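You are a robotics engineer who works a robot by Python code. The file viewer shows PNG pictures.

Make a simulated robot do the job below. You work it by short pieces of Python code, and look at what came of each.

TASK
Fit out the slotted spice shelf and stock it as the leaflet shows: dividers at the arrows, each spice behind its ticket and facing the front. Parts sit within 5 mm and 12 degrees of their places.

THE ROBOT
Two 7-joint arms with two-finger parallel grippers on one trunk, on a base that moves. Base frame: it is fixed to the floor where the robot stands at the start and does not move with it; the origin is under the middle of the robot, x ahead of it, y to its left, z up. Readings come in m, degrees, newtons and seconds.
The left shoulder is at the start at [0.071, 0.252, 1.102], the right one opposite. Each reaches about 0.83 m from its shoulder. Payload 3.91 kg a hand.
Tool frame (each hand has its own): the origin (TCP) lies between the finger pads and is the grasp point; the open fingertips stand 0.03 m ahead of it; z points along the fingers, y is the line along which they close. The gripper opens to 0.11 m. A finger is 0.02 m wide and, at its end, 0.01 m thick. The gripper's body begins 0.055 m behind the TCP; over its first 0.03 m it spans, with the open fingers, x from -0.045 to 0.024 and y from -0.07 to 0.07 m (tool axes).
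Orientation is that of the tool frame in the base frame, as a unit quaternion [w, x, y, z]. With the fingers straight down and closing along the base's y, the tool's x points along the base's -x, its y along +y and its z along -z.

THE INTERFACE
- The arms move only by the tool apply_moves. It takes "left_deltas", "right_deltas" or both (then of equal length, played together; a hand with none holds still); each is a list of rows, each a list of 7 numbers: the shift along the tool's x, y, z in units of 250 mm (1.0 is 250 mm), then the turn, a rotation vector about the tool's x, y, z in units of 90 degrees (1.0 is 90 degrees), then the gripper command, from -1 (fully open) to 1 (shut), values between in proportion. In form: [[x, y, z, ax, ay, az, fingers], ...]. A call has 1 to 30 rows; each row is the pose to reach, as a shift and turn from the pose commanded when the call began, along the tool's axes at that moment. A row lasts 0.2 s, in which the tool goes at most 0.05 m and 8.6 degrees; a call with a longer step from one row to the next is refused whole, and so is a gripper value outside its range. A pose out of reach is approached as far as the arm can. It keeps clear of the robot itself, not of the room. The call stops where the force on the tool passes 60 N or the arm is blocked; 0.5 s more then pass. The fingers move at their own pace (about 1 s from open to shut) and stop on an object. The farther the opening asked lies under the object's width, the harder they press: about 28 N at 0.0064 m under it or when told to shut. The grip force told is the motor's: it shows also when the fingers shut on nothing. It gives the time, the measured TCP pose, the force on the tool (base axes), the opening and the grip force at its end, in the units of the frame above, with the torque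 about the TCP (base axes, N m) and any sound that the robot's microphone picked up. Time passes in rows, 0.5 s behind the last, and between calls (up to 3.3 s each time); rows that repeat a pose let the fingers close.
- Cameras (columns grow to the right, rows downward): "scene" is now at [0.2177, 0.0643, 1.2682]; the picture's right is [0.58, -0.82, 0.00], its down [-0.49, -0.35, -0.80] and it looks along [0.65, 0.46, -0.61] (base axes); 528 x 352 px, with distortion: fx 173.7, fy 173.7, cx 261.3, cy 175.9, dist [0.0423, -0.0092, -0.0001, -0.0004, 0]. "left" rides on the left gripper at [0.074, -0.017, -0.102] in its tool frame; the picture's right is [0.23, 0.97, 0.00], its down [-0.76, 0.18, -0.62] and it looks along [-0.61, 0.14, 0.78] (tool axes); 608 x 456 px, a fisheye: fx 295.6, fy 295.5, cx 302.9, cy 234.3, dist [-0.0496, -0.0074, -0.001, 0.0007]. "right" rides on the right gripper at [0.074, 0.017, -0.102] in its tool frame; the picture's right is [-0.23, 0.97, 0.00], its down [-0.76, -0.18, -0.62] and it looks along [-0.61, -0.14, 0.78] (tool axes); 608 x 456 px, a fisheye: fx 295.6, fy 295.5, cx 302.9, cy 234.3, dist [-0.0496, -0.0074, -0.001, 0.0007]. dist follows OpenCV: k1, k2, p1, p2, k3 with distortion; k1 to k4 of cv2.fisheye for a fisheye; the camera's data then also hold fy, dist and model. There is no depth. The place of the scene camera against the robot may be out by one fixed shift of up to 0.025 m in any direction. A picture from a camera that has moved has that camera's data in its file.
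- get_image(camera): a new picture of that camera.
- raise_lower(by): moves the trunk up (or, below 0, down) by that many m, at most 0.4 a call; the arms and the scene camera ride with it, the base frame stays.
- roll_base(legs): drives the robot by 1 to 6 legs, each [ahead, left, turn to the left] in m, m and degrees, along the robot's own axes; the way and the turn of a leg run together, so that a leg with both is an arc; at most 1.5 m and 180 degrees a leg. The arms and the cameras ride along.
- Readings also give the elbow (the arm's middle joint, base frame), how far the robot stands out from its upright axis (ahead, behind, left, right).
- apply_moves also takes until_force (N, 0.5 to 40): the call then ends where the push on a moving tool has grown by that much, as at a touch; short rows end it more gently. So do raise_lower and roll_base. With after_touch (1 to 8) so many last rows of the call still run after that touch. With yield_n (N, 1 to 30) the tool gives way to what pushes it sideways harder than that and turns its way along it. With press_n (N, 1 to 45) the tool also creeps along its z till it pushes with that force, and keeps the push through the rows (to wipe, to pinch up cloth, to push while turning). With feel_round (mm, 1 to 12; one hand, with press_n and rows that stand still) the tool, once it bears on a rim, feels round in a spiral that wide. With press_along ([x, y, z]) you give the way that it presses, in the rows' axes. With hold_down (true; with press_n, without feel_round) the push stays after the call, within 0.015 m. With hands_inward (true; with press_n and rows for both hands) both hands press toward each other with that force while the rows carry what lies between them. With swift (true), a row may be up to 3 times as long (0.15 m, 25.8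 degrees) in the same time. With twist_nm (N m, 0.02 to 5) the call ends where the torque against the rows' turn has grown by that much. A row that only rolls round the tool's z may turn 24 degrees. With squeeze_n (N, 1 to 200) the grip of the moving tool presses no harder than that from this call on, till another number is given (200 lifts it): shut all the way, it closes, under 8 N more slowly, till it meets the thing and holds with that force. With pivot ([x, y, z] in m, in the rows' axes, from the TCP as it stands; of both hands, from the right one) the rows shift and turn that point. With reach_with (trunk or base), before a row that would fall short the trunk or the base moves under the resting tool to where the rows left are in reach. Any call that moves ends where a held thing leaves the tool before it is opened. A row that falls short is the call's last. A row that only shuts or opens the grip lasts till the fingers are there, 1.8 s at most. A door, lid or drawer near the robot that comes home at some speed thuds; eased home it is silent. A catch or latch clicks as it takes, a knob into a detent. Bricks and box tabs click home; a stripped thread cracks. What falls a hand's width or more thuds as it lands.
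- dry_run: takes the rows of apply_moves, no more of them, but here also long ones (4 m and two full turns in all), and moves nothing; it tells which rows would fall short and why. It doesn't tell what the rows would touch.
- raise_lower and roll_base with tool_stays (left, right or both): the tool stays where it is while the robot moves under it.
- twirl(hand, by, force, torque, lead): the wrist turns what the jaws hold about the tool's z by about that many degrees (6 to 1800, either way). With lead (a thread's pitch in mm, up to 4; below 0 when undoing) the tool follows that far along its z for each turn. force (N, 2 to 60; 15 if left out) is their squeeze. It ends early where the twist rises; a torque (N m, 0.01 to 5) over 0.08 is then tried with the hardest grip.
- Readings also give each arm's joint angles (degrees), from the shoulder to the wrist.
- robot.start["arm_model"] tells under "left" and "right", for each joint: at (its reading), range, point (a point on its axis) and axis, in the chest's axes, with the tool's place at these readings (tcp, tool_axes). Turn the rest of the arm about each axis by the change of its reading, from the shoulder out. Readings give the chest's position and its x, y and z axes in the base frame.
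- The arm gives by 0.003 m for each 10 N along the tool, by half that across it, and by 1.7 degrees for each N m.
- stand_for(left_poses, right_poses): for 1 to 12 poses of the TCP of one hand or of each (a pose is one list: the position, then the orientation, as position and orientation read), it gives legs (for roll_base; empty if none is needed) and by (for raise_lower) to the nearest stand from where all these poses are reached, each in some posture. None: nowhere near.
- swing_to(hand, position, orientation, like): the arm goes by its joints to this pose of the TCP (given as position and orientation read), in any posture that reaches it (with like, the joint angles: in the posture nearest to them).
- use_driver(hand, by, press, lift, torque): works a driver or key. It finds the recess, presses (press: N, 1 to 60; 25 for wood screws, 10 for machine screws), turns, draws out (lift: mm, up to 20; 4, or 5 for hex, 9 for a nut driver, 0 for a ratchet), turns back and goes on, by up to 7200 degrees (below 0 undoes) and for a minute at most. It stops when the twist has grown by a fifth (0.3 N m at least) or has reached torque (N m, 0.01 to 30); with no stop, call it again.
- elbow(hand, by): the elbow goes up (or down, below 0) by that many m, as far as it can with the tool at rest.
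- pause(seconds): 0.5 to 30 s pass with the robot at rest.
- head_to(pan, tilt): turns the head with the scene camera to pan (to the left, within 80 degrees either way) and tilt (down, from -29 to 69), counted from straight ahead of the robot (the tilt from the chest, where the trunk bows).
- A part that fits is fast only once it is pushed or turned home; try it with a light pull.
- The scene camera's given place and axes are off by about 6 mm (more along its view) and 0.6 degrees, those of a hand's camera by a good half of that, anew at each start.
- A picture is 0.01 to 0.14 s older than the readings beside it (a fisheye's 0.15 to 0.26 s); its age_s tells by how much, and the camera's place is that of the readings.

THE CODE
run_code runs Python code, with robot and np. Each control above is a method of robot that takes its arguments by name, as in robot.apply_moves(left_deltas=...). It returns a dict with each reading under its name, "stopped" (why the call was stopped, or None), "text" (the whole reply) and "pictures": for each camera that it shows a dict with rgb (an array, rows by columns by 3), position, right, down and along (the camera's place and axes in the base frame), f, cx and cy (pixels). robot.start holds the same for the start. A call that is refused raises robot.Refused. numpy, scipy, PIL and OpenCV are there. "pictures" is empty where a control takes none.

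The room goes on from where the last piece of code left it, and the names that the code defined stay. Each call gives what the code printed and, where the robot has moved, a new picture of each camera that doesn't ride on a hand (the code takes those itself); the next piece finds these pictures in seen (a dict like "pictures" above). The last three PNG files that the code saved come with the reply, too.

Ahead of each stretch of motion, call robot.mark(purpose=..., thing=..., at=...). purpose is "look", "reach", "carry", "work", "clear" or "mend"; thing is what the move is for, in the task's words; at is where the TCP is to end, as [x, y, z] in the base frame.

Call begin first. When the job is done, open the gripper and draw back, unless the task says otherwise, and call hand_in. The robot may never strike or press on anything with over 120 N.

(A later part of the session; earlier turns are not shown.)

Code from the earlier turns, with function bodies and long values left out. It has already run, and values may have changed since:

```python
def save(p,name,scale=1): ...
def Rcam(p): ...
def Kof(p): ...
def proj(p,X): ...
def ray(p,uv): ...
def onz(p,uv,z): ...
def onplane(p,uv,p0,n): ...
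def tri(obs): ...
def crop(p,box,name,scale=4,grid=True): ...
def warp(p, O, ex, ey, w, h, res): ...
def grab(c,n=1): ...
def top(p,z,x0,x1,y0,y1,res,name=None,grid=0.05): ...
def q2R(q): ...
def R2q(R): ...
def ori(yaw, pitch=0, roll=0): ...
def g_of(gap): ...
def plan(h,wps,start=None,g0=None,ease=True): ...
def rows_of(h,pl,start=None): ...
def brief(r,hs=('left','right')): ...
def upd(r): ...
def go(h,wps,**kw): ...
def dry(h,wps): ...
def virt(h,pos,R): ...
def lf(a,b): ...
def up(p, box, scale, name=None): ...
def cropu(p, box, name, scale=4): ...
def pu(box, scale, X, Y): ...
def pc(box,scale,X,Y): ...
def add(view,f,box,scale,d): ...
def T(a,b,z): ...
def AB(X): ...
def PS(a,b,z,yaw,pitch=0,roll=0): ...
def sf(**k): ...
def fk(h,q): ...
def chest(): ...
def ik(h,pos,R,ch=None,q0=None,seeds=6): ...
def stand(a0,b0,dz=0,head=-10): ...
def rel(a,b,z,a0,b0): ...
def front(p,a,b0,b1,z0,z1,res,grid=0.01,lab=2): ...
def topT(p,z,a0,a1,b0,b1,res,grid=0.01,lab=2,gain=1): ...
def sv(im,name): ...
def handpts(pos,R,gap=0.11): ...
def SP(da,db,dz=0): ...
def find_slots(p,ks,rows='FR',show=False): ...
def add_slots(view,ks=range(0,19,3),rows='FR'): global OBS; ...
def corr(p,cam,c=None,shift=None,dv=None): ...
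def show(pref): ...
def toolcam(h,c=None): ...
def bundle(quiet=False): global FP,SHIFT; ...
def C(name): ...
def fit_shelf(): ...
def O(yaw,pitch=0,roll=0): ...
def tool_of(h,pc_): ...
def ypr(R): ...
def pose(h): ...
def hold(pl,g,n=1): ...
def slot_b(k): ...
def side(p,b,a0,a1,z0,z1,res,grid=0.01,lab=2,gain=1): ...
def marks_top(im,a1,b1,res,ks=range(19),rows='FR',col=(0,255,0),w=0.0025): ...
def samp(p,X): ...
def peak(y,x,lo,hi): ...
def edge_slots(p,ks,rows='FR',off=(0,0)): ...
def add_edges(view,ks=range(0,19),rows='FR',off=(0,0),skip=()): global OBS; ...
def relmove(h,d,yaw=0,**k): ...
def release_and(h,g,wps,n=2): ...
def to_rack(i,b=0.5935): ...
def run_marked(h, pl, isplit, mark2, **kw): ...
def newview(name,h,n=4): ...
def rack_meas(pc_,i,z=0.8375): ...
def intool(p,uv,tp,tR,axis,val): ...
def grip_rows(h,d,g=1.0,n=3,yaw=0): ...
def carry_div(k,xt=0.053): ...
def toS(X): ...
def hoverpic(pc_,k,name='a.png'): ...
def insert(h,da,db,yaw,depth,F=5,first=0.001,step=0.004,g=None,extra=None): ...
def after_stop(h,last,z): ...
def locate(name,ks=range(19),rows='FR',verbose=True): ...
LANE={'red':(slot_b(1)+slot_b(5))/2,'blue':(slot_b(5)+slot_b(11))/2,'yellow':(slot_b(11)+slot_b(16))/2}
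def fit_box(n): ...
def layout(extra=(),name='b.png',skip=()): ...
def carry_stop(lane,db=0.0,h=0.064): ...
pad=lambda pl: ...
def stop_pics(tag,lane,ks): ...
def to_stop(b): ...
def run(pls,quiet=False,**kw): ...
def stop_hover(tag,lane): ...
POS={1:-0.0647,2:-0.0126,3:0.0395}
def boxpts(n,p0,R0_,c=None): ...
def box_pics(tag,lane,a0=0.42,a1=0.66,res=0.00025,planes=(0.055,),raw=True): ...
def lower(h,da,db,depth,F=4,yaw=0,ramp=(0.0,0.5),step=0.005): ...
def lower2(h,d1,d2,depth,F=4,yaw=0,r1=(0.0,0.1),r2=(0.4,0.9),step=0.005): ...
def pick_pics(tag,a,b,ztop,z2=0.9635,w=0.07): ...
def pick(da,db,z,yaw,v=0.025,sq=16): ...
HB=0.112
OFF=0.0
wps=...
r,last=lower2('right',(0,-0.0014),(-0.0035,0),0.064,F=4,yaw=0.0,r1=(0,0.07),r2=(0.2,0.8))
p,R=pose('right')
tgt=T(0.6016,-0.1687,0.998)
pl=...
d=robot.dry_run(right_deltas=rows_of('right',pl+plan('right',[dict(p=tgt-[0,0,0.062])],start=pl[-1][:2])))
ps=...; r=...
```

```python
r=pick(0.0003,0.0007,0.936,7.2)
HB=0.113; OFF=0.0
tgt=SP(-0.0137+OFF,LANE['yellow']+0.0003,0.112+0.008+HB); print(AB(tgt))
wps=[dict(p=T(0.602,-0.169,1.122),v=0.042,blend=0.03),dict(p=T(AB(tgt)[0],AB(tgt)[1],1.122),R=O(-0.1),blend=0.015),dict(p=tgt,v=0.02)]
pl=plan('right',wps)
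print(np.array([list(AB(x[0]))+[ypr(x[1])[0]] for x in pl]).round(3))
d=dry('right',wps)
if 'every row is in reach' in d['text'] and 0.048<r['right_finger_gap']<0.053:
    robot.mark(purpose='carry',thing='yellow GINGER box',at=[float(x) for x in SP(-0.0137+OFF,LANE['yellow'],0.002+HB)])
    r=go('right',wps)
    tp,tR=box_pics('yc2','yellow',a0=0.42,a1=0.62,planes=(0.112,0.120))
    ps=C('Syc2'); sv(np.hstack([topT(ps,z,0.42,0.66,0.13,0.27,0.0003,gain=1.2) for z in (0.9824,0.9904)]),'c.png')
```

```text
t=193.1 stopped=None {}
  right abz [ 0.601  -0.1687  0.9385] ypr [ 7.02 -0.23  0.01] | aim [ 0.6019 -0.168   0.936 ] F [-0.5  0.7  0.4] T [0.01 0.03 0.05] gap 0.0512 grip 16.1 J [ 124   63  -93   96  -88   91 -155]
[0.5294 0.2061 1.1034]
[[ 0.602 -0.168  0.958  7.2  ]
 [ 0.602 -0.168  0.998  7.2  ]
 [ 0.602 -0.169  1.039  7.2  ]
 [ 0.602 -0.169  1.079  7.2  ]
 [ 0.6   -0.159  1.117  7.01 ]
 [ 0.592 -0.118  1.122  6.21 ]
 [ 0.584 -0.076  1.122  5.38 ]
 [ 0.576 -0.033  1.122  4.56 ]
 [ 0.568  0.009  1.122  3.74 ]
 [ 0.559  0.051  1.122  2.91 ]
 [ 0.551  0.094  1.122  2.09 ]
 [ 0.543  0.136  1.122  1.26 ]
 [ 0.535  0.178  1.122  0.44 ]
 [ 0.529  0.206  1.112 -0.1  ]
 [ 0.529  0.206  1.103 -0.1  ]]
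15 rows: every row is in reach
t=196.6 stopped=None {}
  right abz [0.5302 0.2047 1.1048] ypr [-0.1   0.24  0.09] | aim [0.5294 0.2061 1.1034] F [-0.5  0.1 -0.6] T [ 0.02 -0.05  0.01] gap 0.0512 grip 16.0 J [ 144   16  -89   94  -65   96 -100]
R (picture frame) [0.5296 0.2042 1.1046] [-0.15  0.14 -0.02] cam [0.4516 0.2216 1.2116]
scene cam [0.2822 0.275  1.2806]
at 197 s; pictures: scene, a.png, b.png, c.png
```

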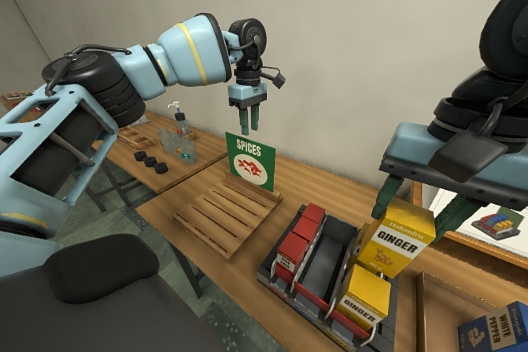

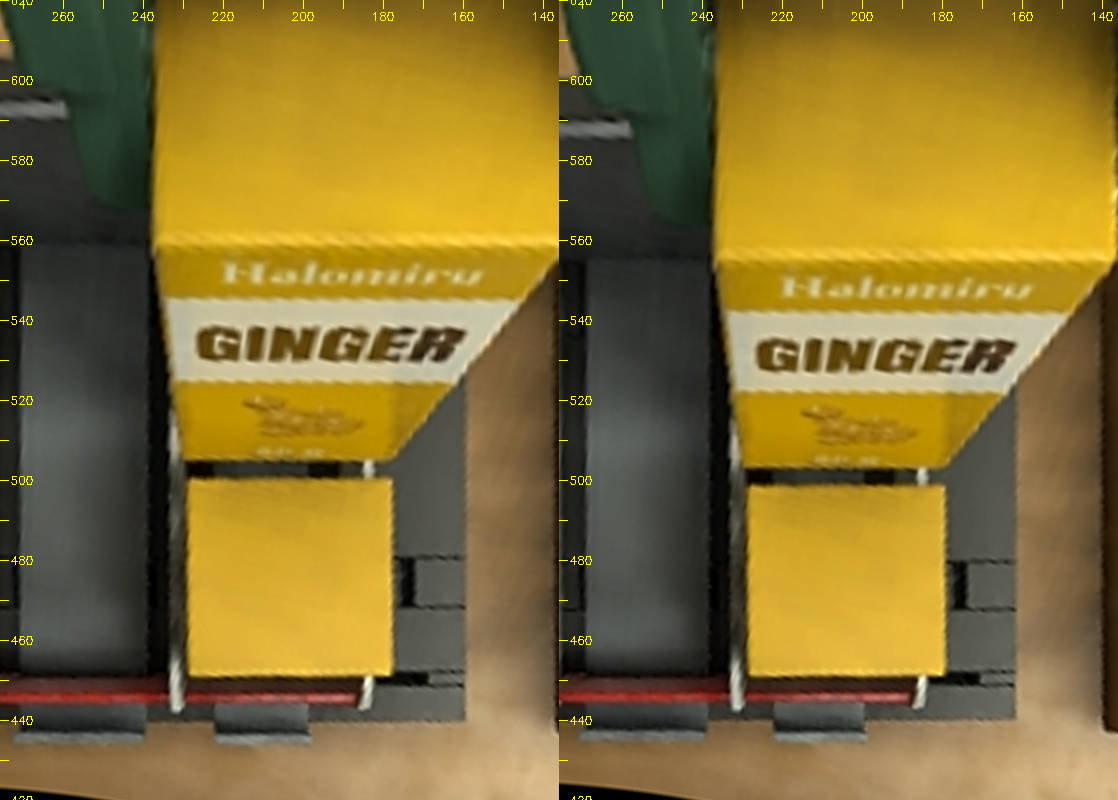

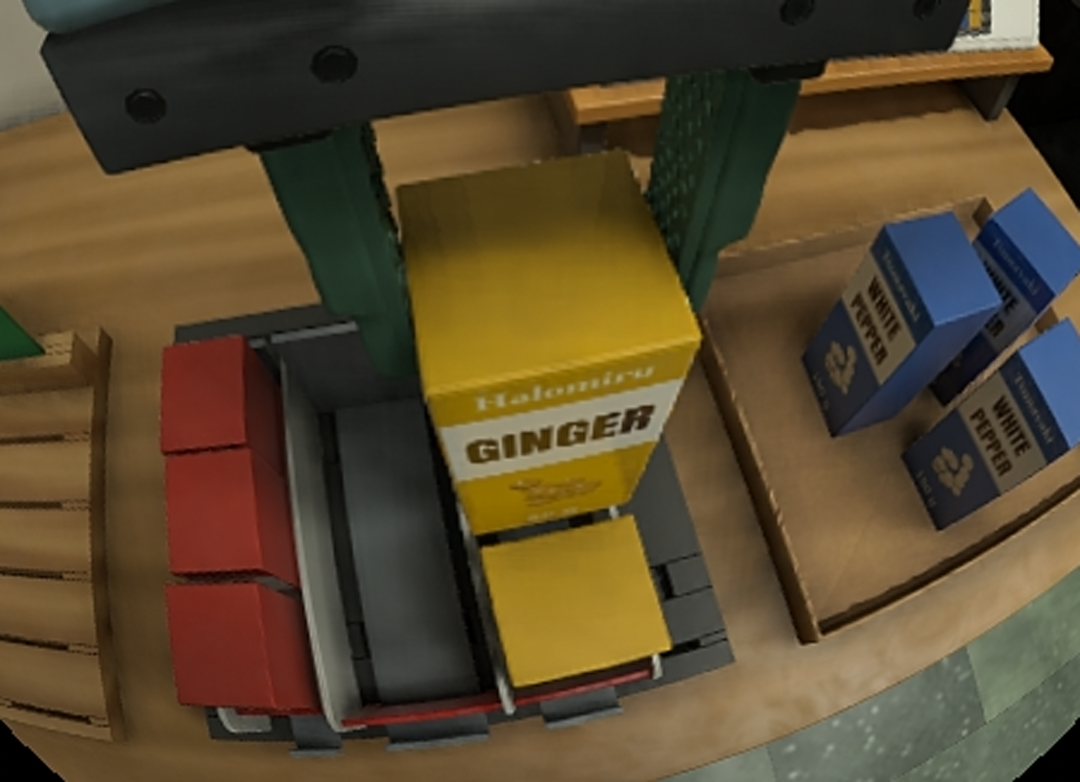

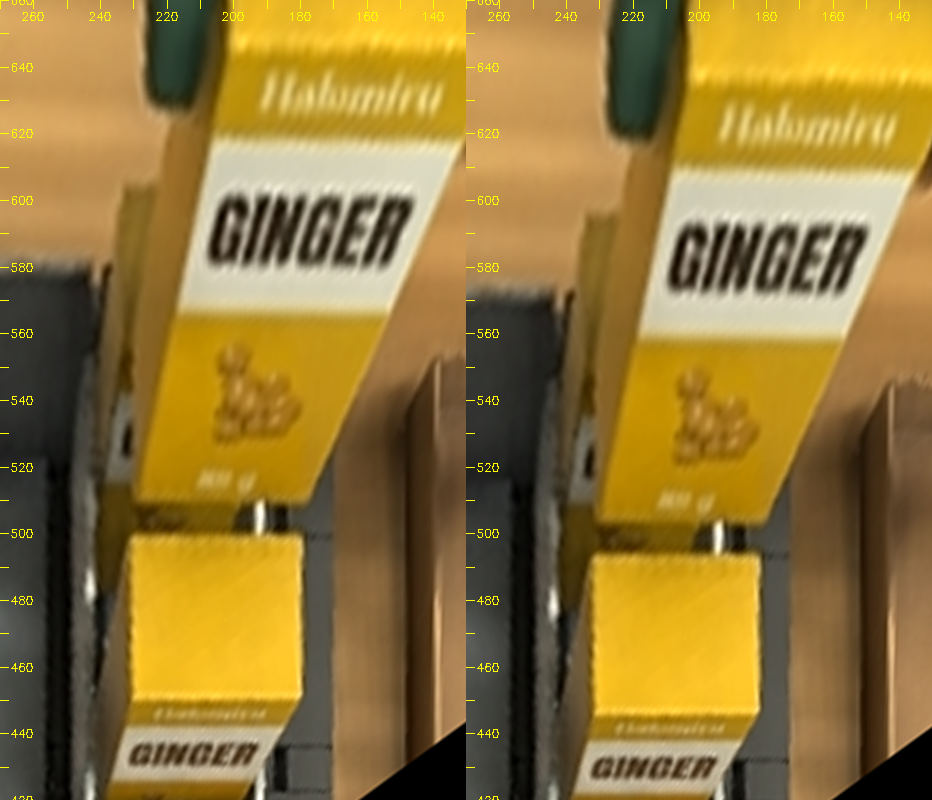

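```python
r,last=lower2('right',(-0.0005,0.0006),(0,0),0.123,F=4,yaw=0.0,r1=(0,0.04))
tp,tR=box_pics('yc2b','yellow',a0=0.42,a1=0.63,planes=(0.055,0.112))
ps=C('Syc2b'); sv(topT(ps,0.9824,0.40,0.66,0.14,0.40,0.00035,gain=1.3),'c.png')
```

```text
t=202.2 stopped=stopped in row 25 (right hand): the force on the tool changed by as much as was asked; the commanded pose now lies on the row's line, as far along as the tool got {'stopped in row 25 (right hand)': "the force on the tool changed by as much as was asked; the commanded pose now lies on the row's line, as far along as the tool got"}
  right abz [0.5281 0.2053 0.9861] ypr [-0.1   0.12  0.1 ] | aim [0.5289 0.2067 0.9804] F [ 0.1  0.  -0.5] T [-0.01 -0.05  0.  ] gap 0.0512 grip 15.5 J [134  18 -96 103 -76  86 -96]
went down by reading 0.1187 now [0.5281 0.2053 0.9861]
R (picture frame) [0.5291 0.2069 0.9886] [0.1  0.11 0.02] cam [0.451  0.2239 1.0955]
scene cam [0.2811 0.2752 1.2834]
at 202 s; pictures: scene, a.png, b.png, c.png
```

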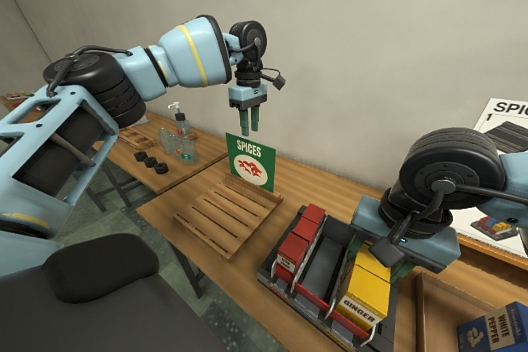

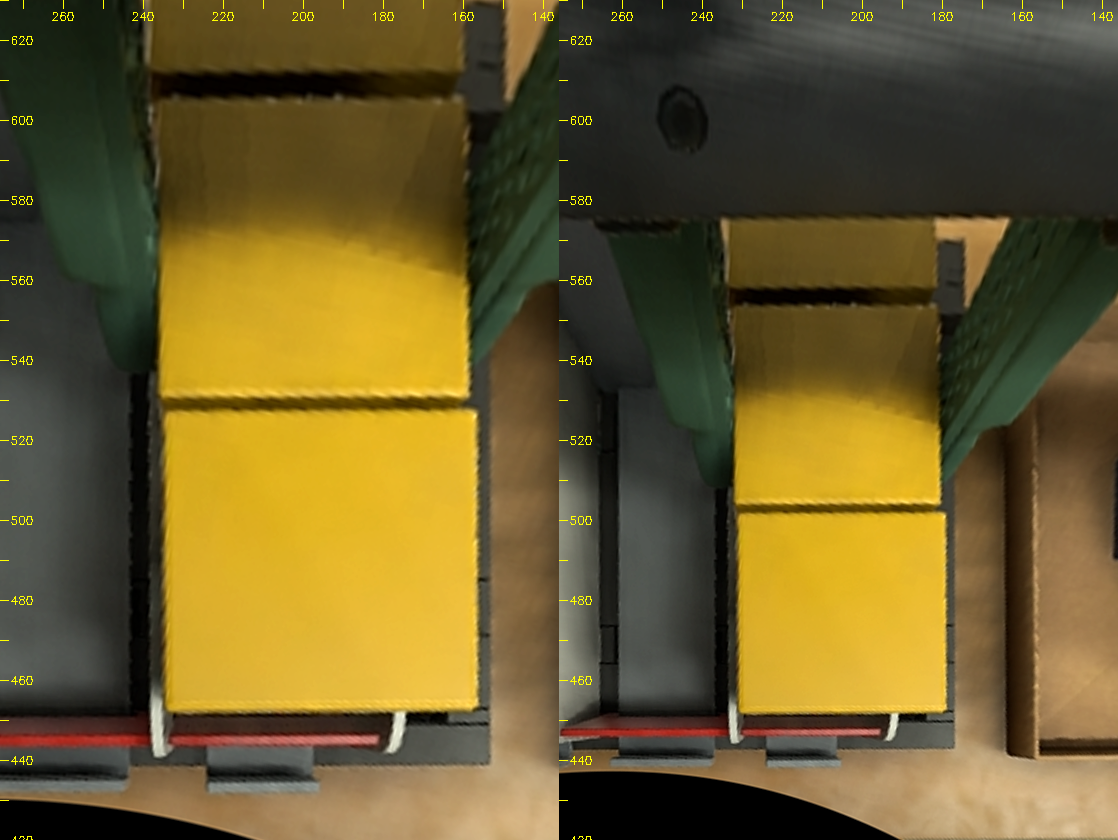

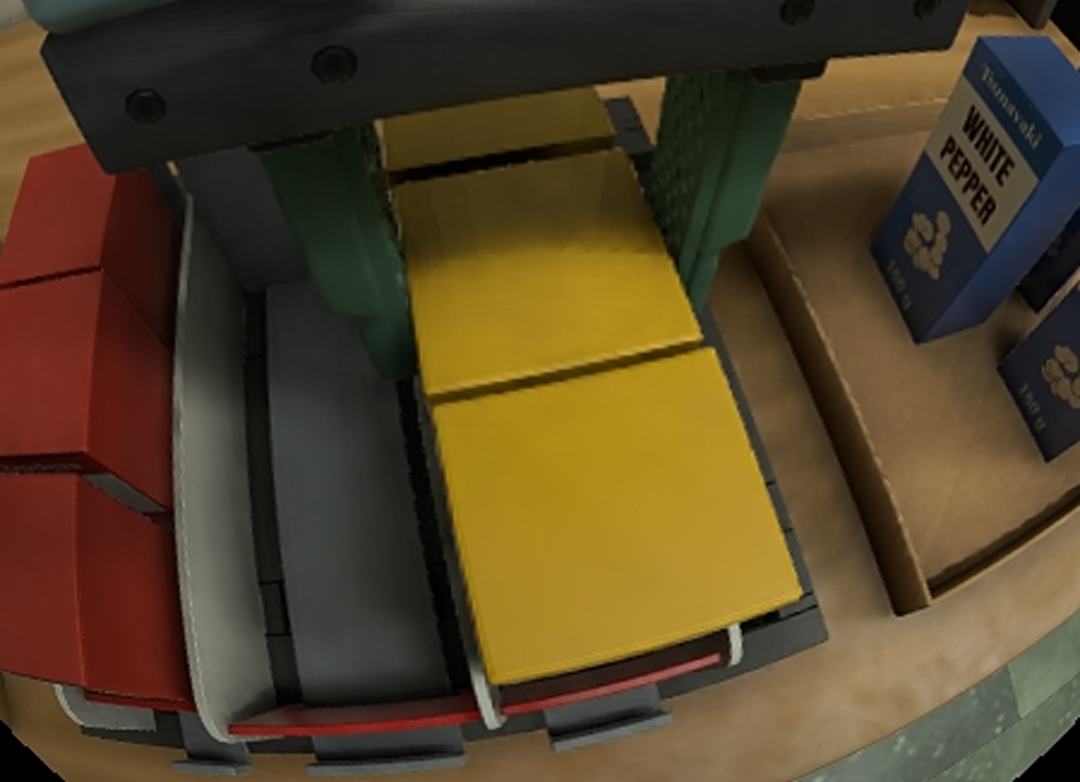

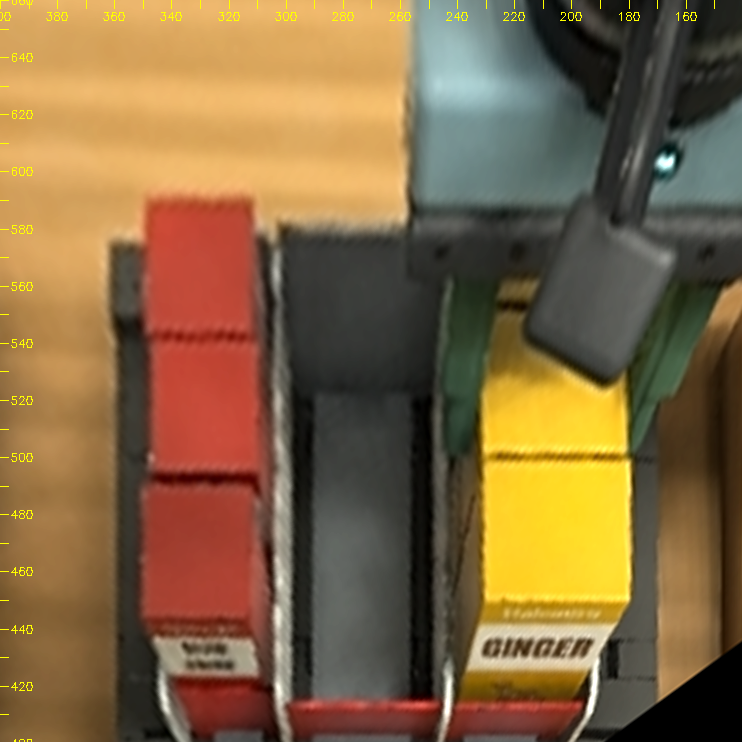

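```python
after_stop('right',last,0.9855)
p,R=pose('right')
tgt=T(0.5711,-0.008,1.02)
pl=release_and('right',g_of(0.066),[dict(p=p+[0,0,0.058],v=0.03,blend=0.015),dict(p=T(0.567,0.012,1.04),R=O(-88),g=g_of(0.076),blend=0.02),dict(p=tgt,R=O(-92),v=0.035)],n=2)
print(len(pl)); print(np.array([AB(x[0]) for x in pl]).round(3))
d=robot.dry_run(right_deltas=rows_of('right',pl+plan('right',[dict(p=tgt-[0,0,0.05])],start=pl[-1][:2]))); print(d['text'])
if 'every row is in reach' in d['text']:
    robot.mark(purpose='clear',thing='yellow GINGER box',at=[float(x) for x in p+[0,0,0.04]])
    run({'right':pl[:2]},quiet=True)
    robot.mark(purpose='reach',thing='blue WHITE PEPPER box',at=[float(x) for x in T(0.5711,-0.008,0.9706)])
    r=run({'right':pl[2:]})
    tp,tR=pick_pics('bB',0.56,-0.02,0.9636,z2=0.9636,w=0.07)
    ps=newview('SbB','scene',8); sv(topT(ps,0.9824,0.42,0.68,0.14,0.40,0.00035,gain=1.3),'c.png')
```

```text
17
[[ 0.529  0.207  0.986]
 [ 0.529  0.207  0.986]
 [ 0.529  0.207  1.001]
 [ 0.529  0.207  1.03 ]
 [ 0.532  0.192  1.043]
 [ 0.535  0.175  1.043]
 [ 0.538  0.159  1.043]
 [ 0.542  0.142  1.042]
 [ 0.545  0.125  1.042]
 [ 0.548  0.108  1.042]
 [ 0.551  0.091  1.041]
 [ 0.555  0.075  1.041]
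 [ 0.558  0.058  1.041]
 [ 0.561  0.041  1.041]
 [ 0.565  0.024  1.04 ]
 [ 0.569  0.002  1.03 ]
 [ 0.571 -0.008  1.02 ]]
every row is in reach
t=206.6 stopped=None {}
  right abz [ 0.5702 -0.0087  1.0215] ypr [-91.93   0.16  -0.02] | aim [ 0.5711 -0.008   1.02  ] F [-0.9  0.5 -0.2] T [ 0.02 -0.03  0.02] gap 0.0761 grip 0.1 J [ 144   48 -105  106  -73   89  -32]
tool in picture frame [ 0.5726 -0.0106  1.0233] [-91.92   0.26  -0.03] cam [0.5924 0.0665 1.1304]
window a1,b1 0.63 0.05
at 207 s; pictures: scene, a.png, b.png, c.png
```

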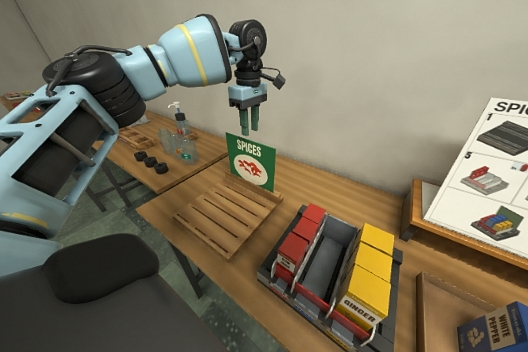

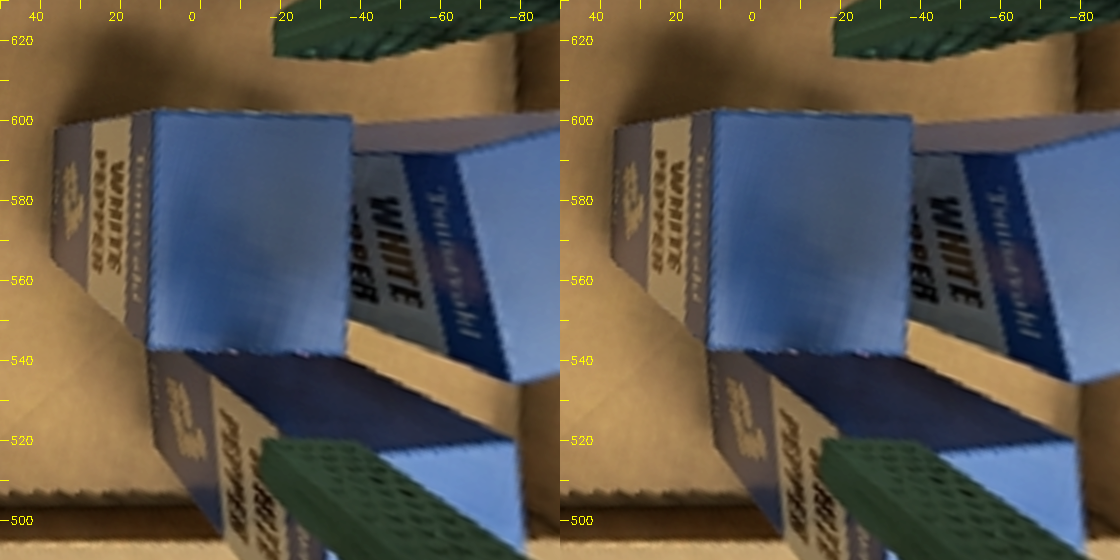

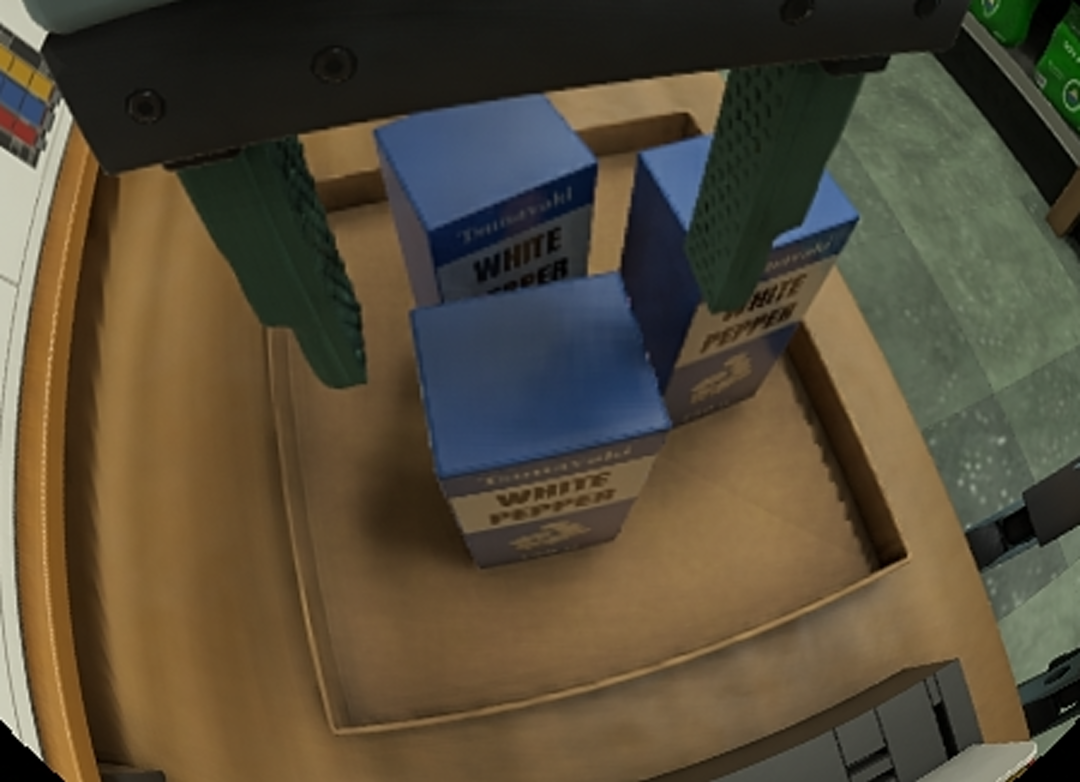

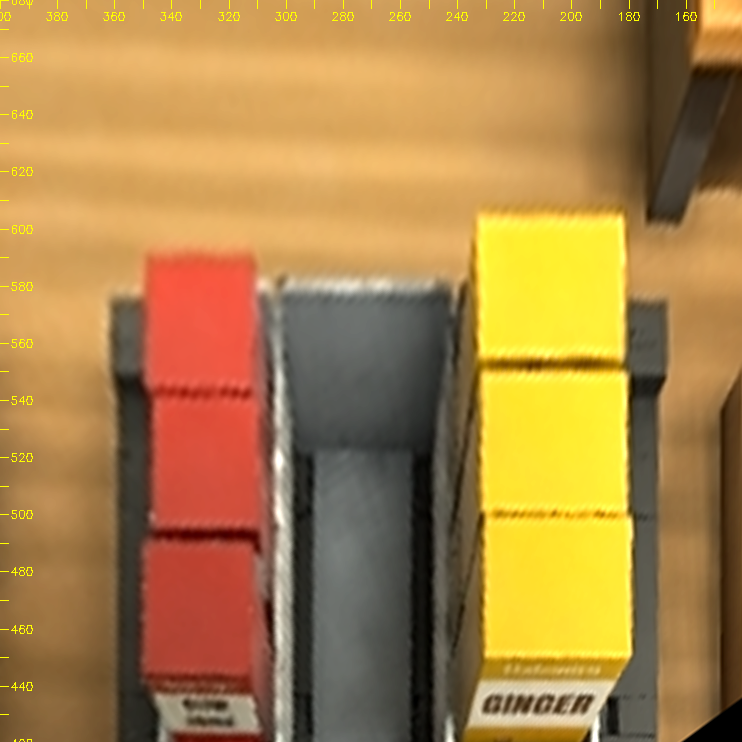

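```python
r=pick(-0.0006,0.0,0.9700,-91.7)
HB=0.147; OFF=-0.002
tgt=SP(POS[3]-0.005+OFF,LANE['blue']+0.0003,0.055+0.008+HB); print(AB(tgt))
ta,tb,_=AB(tgt)
wps=[dict(p=T(0.5705,-0.002,1.152),v=0.042,blend=0.04),dict(p=T(ta-0.002,tb,1.152),R=O(-0.1),blend=0.012),dict(p=tgt,v=0.022)]
pl=plan('right',wps)
print(np.array([list(AB(x[0]))+[ypr(x[1])[0]] for x in pl]).round(3))
d=dry('right',wps)
if 'every row is in reach' in d['text'] and 0.056<r['right_finger_gap']<0.066:
    robot.mark(purpose='carry',thing='blue WHITE PEPPER box',at=[float(x) for x in SP(POS[3]+OFF,LANE['blue'],0.002+HB)])
    r=go('right',wps)
    tp,tR=box_pics('bb3','blue',a0=0.43,a1=0.66,planes=(0.055,0.063))
```

```text
t=209.1 stopped=None {}
  right abz [ 0.5705 -0.0089  0.9721] ypr [-91.93   0.25   0.06] | aim [ 0.5705 -0.008   0.97  ] F [0.5 0.5 0.2] T [-0.    0.02  0.  ] gap 0.0592 grip 16.1 J [ 141   48 -108  109  -77   84  -30]
[0.5757 0.272  1.0804]
[[  0.57   -0.007   0.992 -91.7  ]
 [  0.57   -0.006   1.032 -91.7  ]
 [  0.57   -0.005   1.072 -91.7  ]
 [  0.571  -0.003   1.112 -91.7  ]
 [  0.571   0.012   1.146 -86.92 ]
 [  0.571   0.035   1.152 -79.27 ]
 [  0.571   0.058   1.152 -71.63 ]
 [  0.571   0.081   1.152 -63.99 ]
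 [  0.572   0.104   1.152 -56.35 ]
 [  0.572   0.127   1.152 -48.71 ]
 [  0.572   0.149   1.152 -41.06 ]
 [  0.573   0.172   1.152 -33.42 ]
 [  0.573   0.195   1.152 -25.78 ]
 [  0.573   0.218   1.152 -18.14 ]
 [  0.573   0.241   1.152 -10.49 ]
 [  0.574   0.264   1.152  -2.85 ]
 [  0.574   0.272   1.132  -0.1  ]
 [  0.575   0.272   1.111  -0.1  ]
 [  0.575   0.272   1.09   -0.1  ]
 [  0.576   0.272   1.08   -0.1  ]]
20 rows: every row is in reach
t=213.5 stopped=None {}
  right abz [0.577  0.2715 1.081 ] ypr [-0.1  -0.01 -0.11] | aim [0.5757 0.272  1.0804] F [ 0.4  0.2 -2.7] T [ 0.03 -0.01 -0.03] gap 0.0591 grip 16.2 J [ 139    3  -89   76  -71   97 -106]
R (picture frame) [0.5771 0.2701 1.0825] [-0.21 -0.02 -0.  ] cam [0.4989 0.2876 1.1893]
scene cam [0.2814 0.2751 1.2832]
at 213 s; pictures: scene, a.png, b.png, c.png
```

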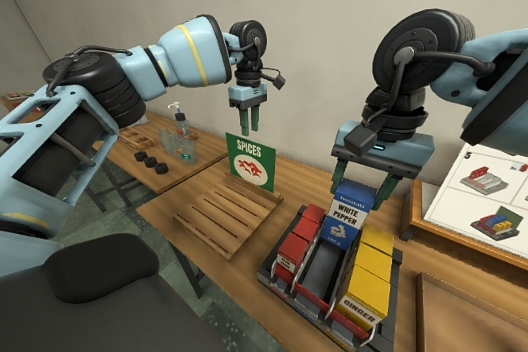

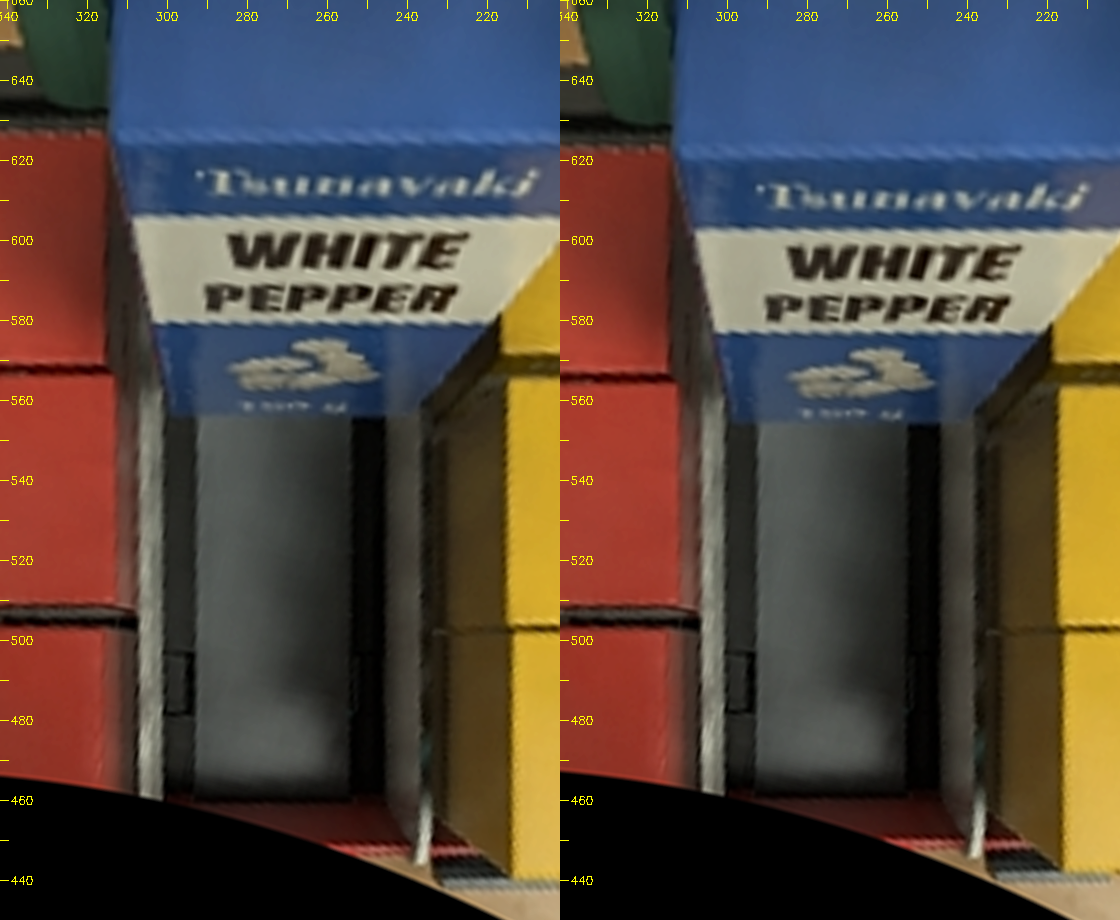

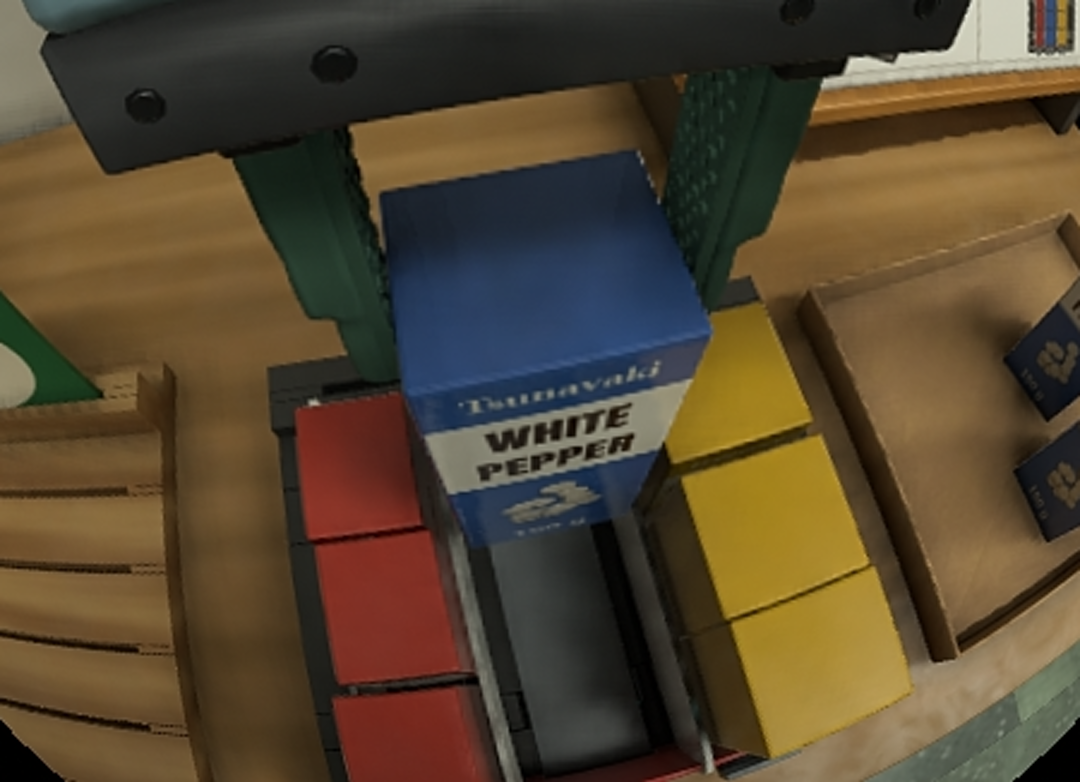

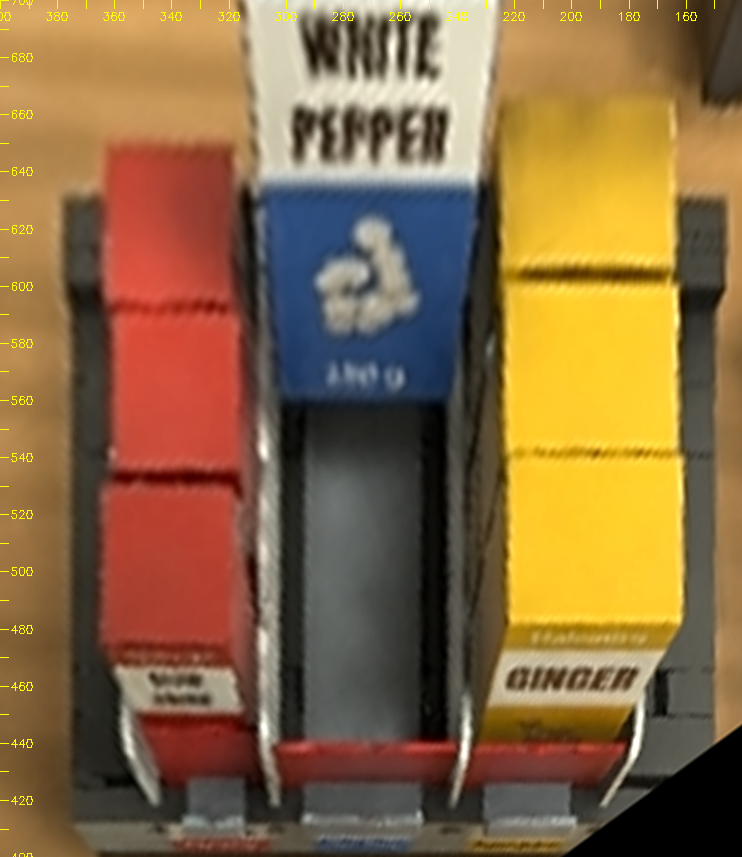

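```python
r,last=lower2('right',(0,0.001),(0.0033,0),0.065,F=5,yaw=0.1,r1=(0,0.07),r2=(0,0.6))
tp,tR=box_pics('bb3b','blue',a0=0.43,a1=0.66,planes=(0.055,0.142))
ps=C('Sbb3b'); sv(topT(ps,1.0124,0.40,0.66,0.14,0.40,0.00035,gain=1.3),'c.png')
```

```text
t=216.8 stopped=stopped in row 13 (right hand): the force on the tool changed by as much as was asked; the commanded pose now lies on the row's line, as far along as the tool got {'stopped in row 13 (right hand)': "the force on the tool changed by as much as was asked; the commanded pose now lies on the row's line, as far along as the tool got"}
  right abz [0.5782 0.2718 1.0205] ypr [-0.1  -0.01 -0.11] | aim [0.579  0.273  1.0154] F [ 1.  -0.9  0.5] T [-0.03 -0.01  0.  ] gap 0.0591 grip 16.0 J [ 134    4  -93   80  -74   91 -104]
went down by reading 0.0605 now [0.5782 0.2718 1.0205]
R (picture frame) [0.5791 0.2711 1.0215] [-0.15  0.07 -0.08] cam [0.501  0.2887 1.1284]
scene cam [0.281  0.2752 1.2839]
at 217 s; pictures: scene, a.png, b.png, c.png
```

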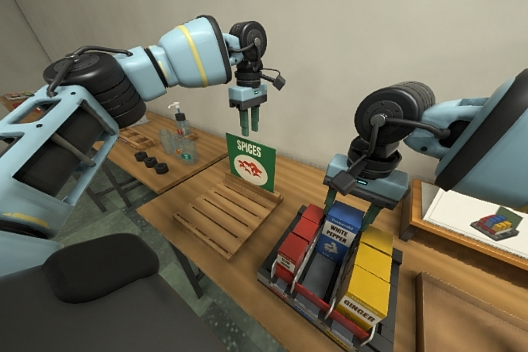

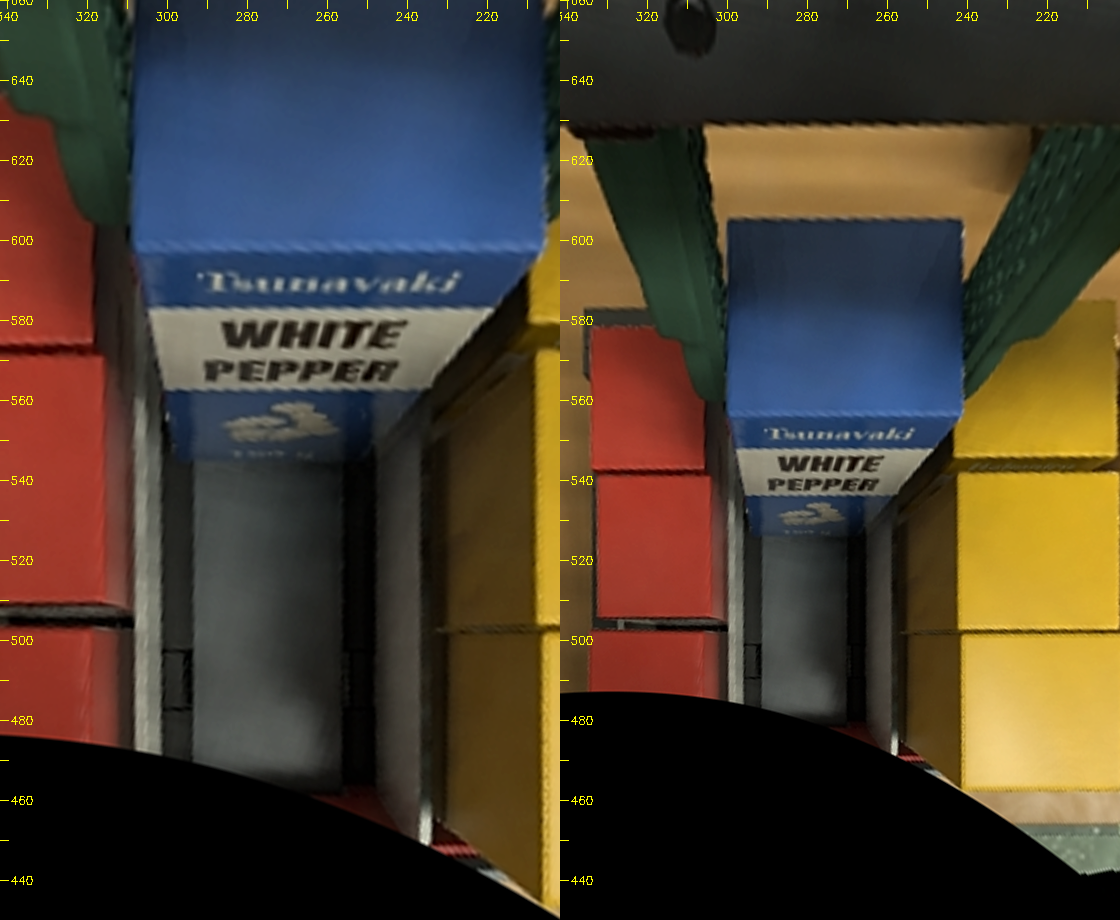

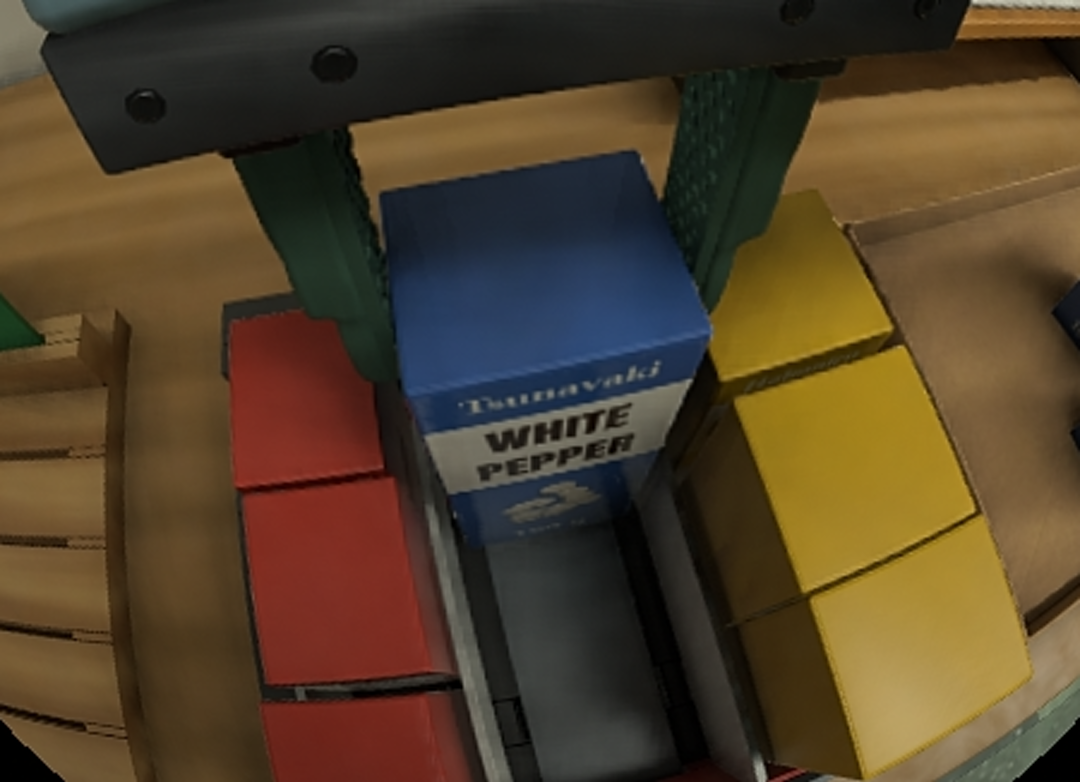

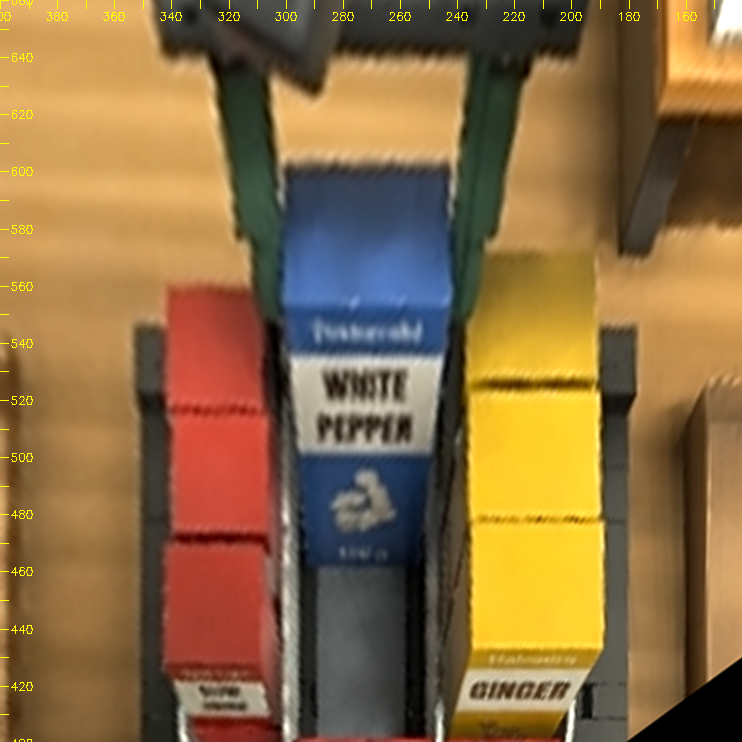

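```python
after_stop('right',last,1.020)
p,R=pose('right')
tgt=T(0.4876,-0.0534,1.02)
pl=release_and('right',g_of(0.075),[dict(p=p+[0,0,0.05],v=0.03,blend=0.015),dict(p=T(0.495,-0.025,1.045),R=O(-81),blend=0.02),dict(p=tgt,R=O(-84.9),v=0.035)],n=2)
print(len(pl)); print(np.array([AB(x[0]) for x in pl]).round(3))
d=robot.dry_run(right_deltas=rows_of('right',pl+plan('right',[dict(p=tgt-[0,0,0.05])],start=pl[-1][:2]))); print(d['text'])
if 'every row is in reach' in d['text']:
    robot.mark(purpose='clear',thing='blue WHITE PEPPER box',at=[float(x) for x in p+[0,0,0.04]])
    run({'right':pl[:2]},quiet=True)
    robot.mark(purpose='reach',thing='blue WHITE PEPPER box',at=[float(x) for x in T(0.4876,-0.0534,0.97)])
    r=run({'right':pl[2:]})
    tp,tR=pick_pics('bA',0.50,-0.06,0.9636,z2=0.9616,w=0.07)
    ps=newview('SbA','scene',8); sv(topT(ps,1.0114,0.40,0.66,0.14,0.40,0.00035,gain=1.3),'c.png')
```

```text
16
[[ 0.579  0.273  1.02 ]
 [ 0.579  0.273  1.02 ]
 [ 0.579  0.273  1.036]
 [ 0.578  0.27   1.065]
 [ 0.57   0.242  1.067]
 [ 0.562  0.214  1.065]
 [ 0.554  0.186  1.063]
 [ 0.546  0.157  1.06 ]
 [ 0.538  0.129  1.058]
 [ 0.53   0.101  1.056]
 [ 0.523  0.073  1.053]
 [ 0.515  0.044  1.051]
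 [ 0.507  0.016  1.048]
 [ 0.499 -0.012  1.046]
 [ 0.491 -0.042  1.03 ]
 [ 0.488 -0.053  1.02 ]]
every row is in reach
t=220.8 stopped=None {}
  right abz [ 0.4892 -0.052   1.0209] ypr [-84.94   0.16  -0.01] | aim [ 0.4876 -0.0534  1.02  ] F [0.2 0.  0.2] T [-0.03 -0.02  0.  ] gap 0.075 grip 0.1 J [ 146   63 -102  124  -73   93  -35]
tool in picture frame [ 0.4905 -0.0547  1.0229] [-84.97   0.13  -0.03] cam [0.5008 0.0245 1.1299]
window a1,b1 0.57 0.01
at 221 s; pictures: scene, a.png, b.png, c.png
```

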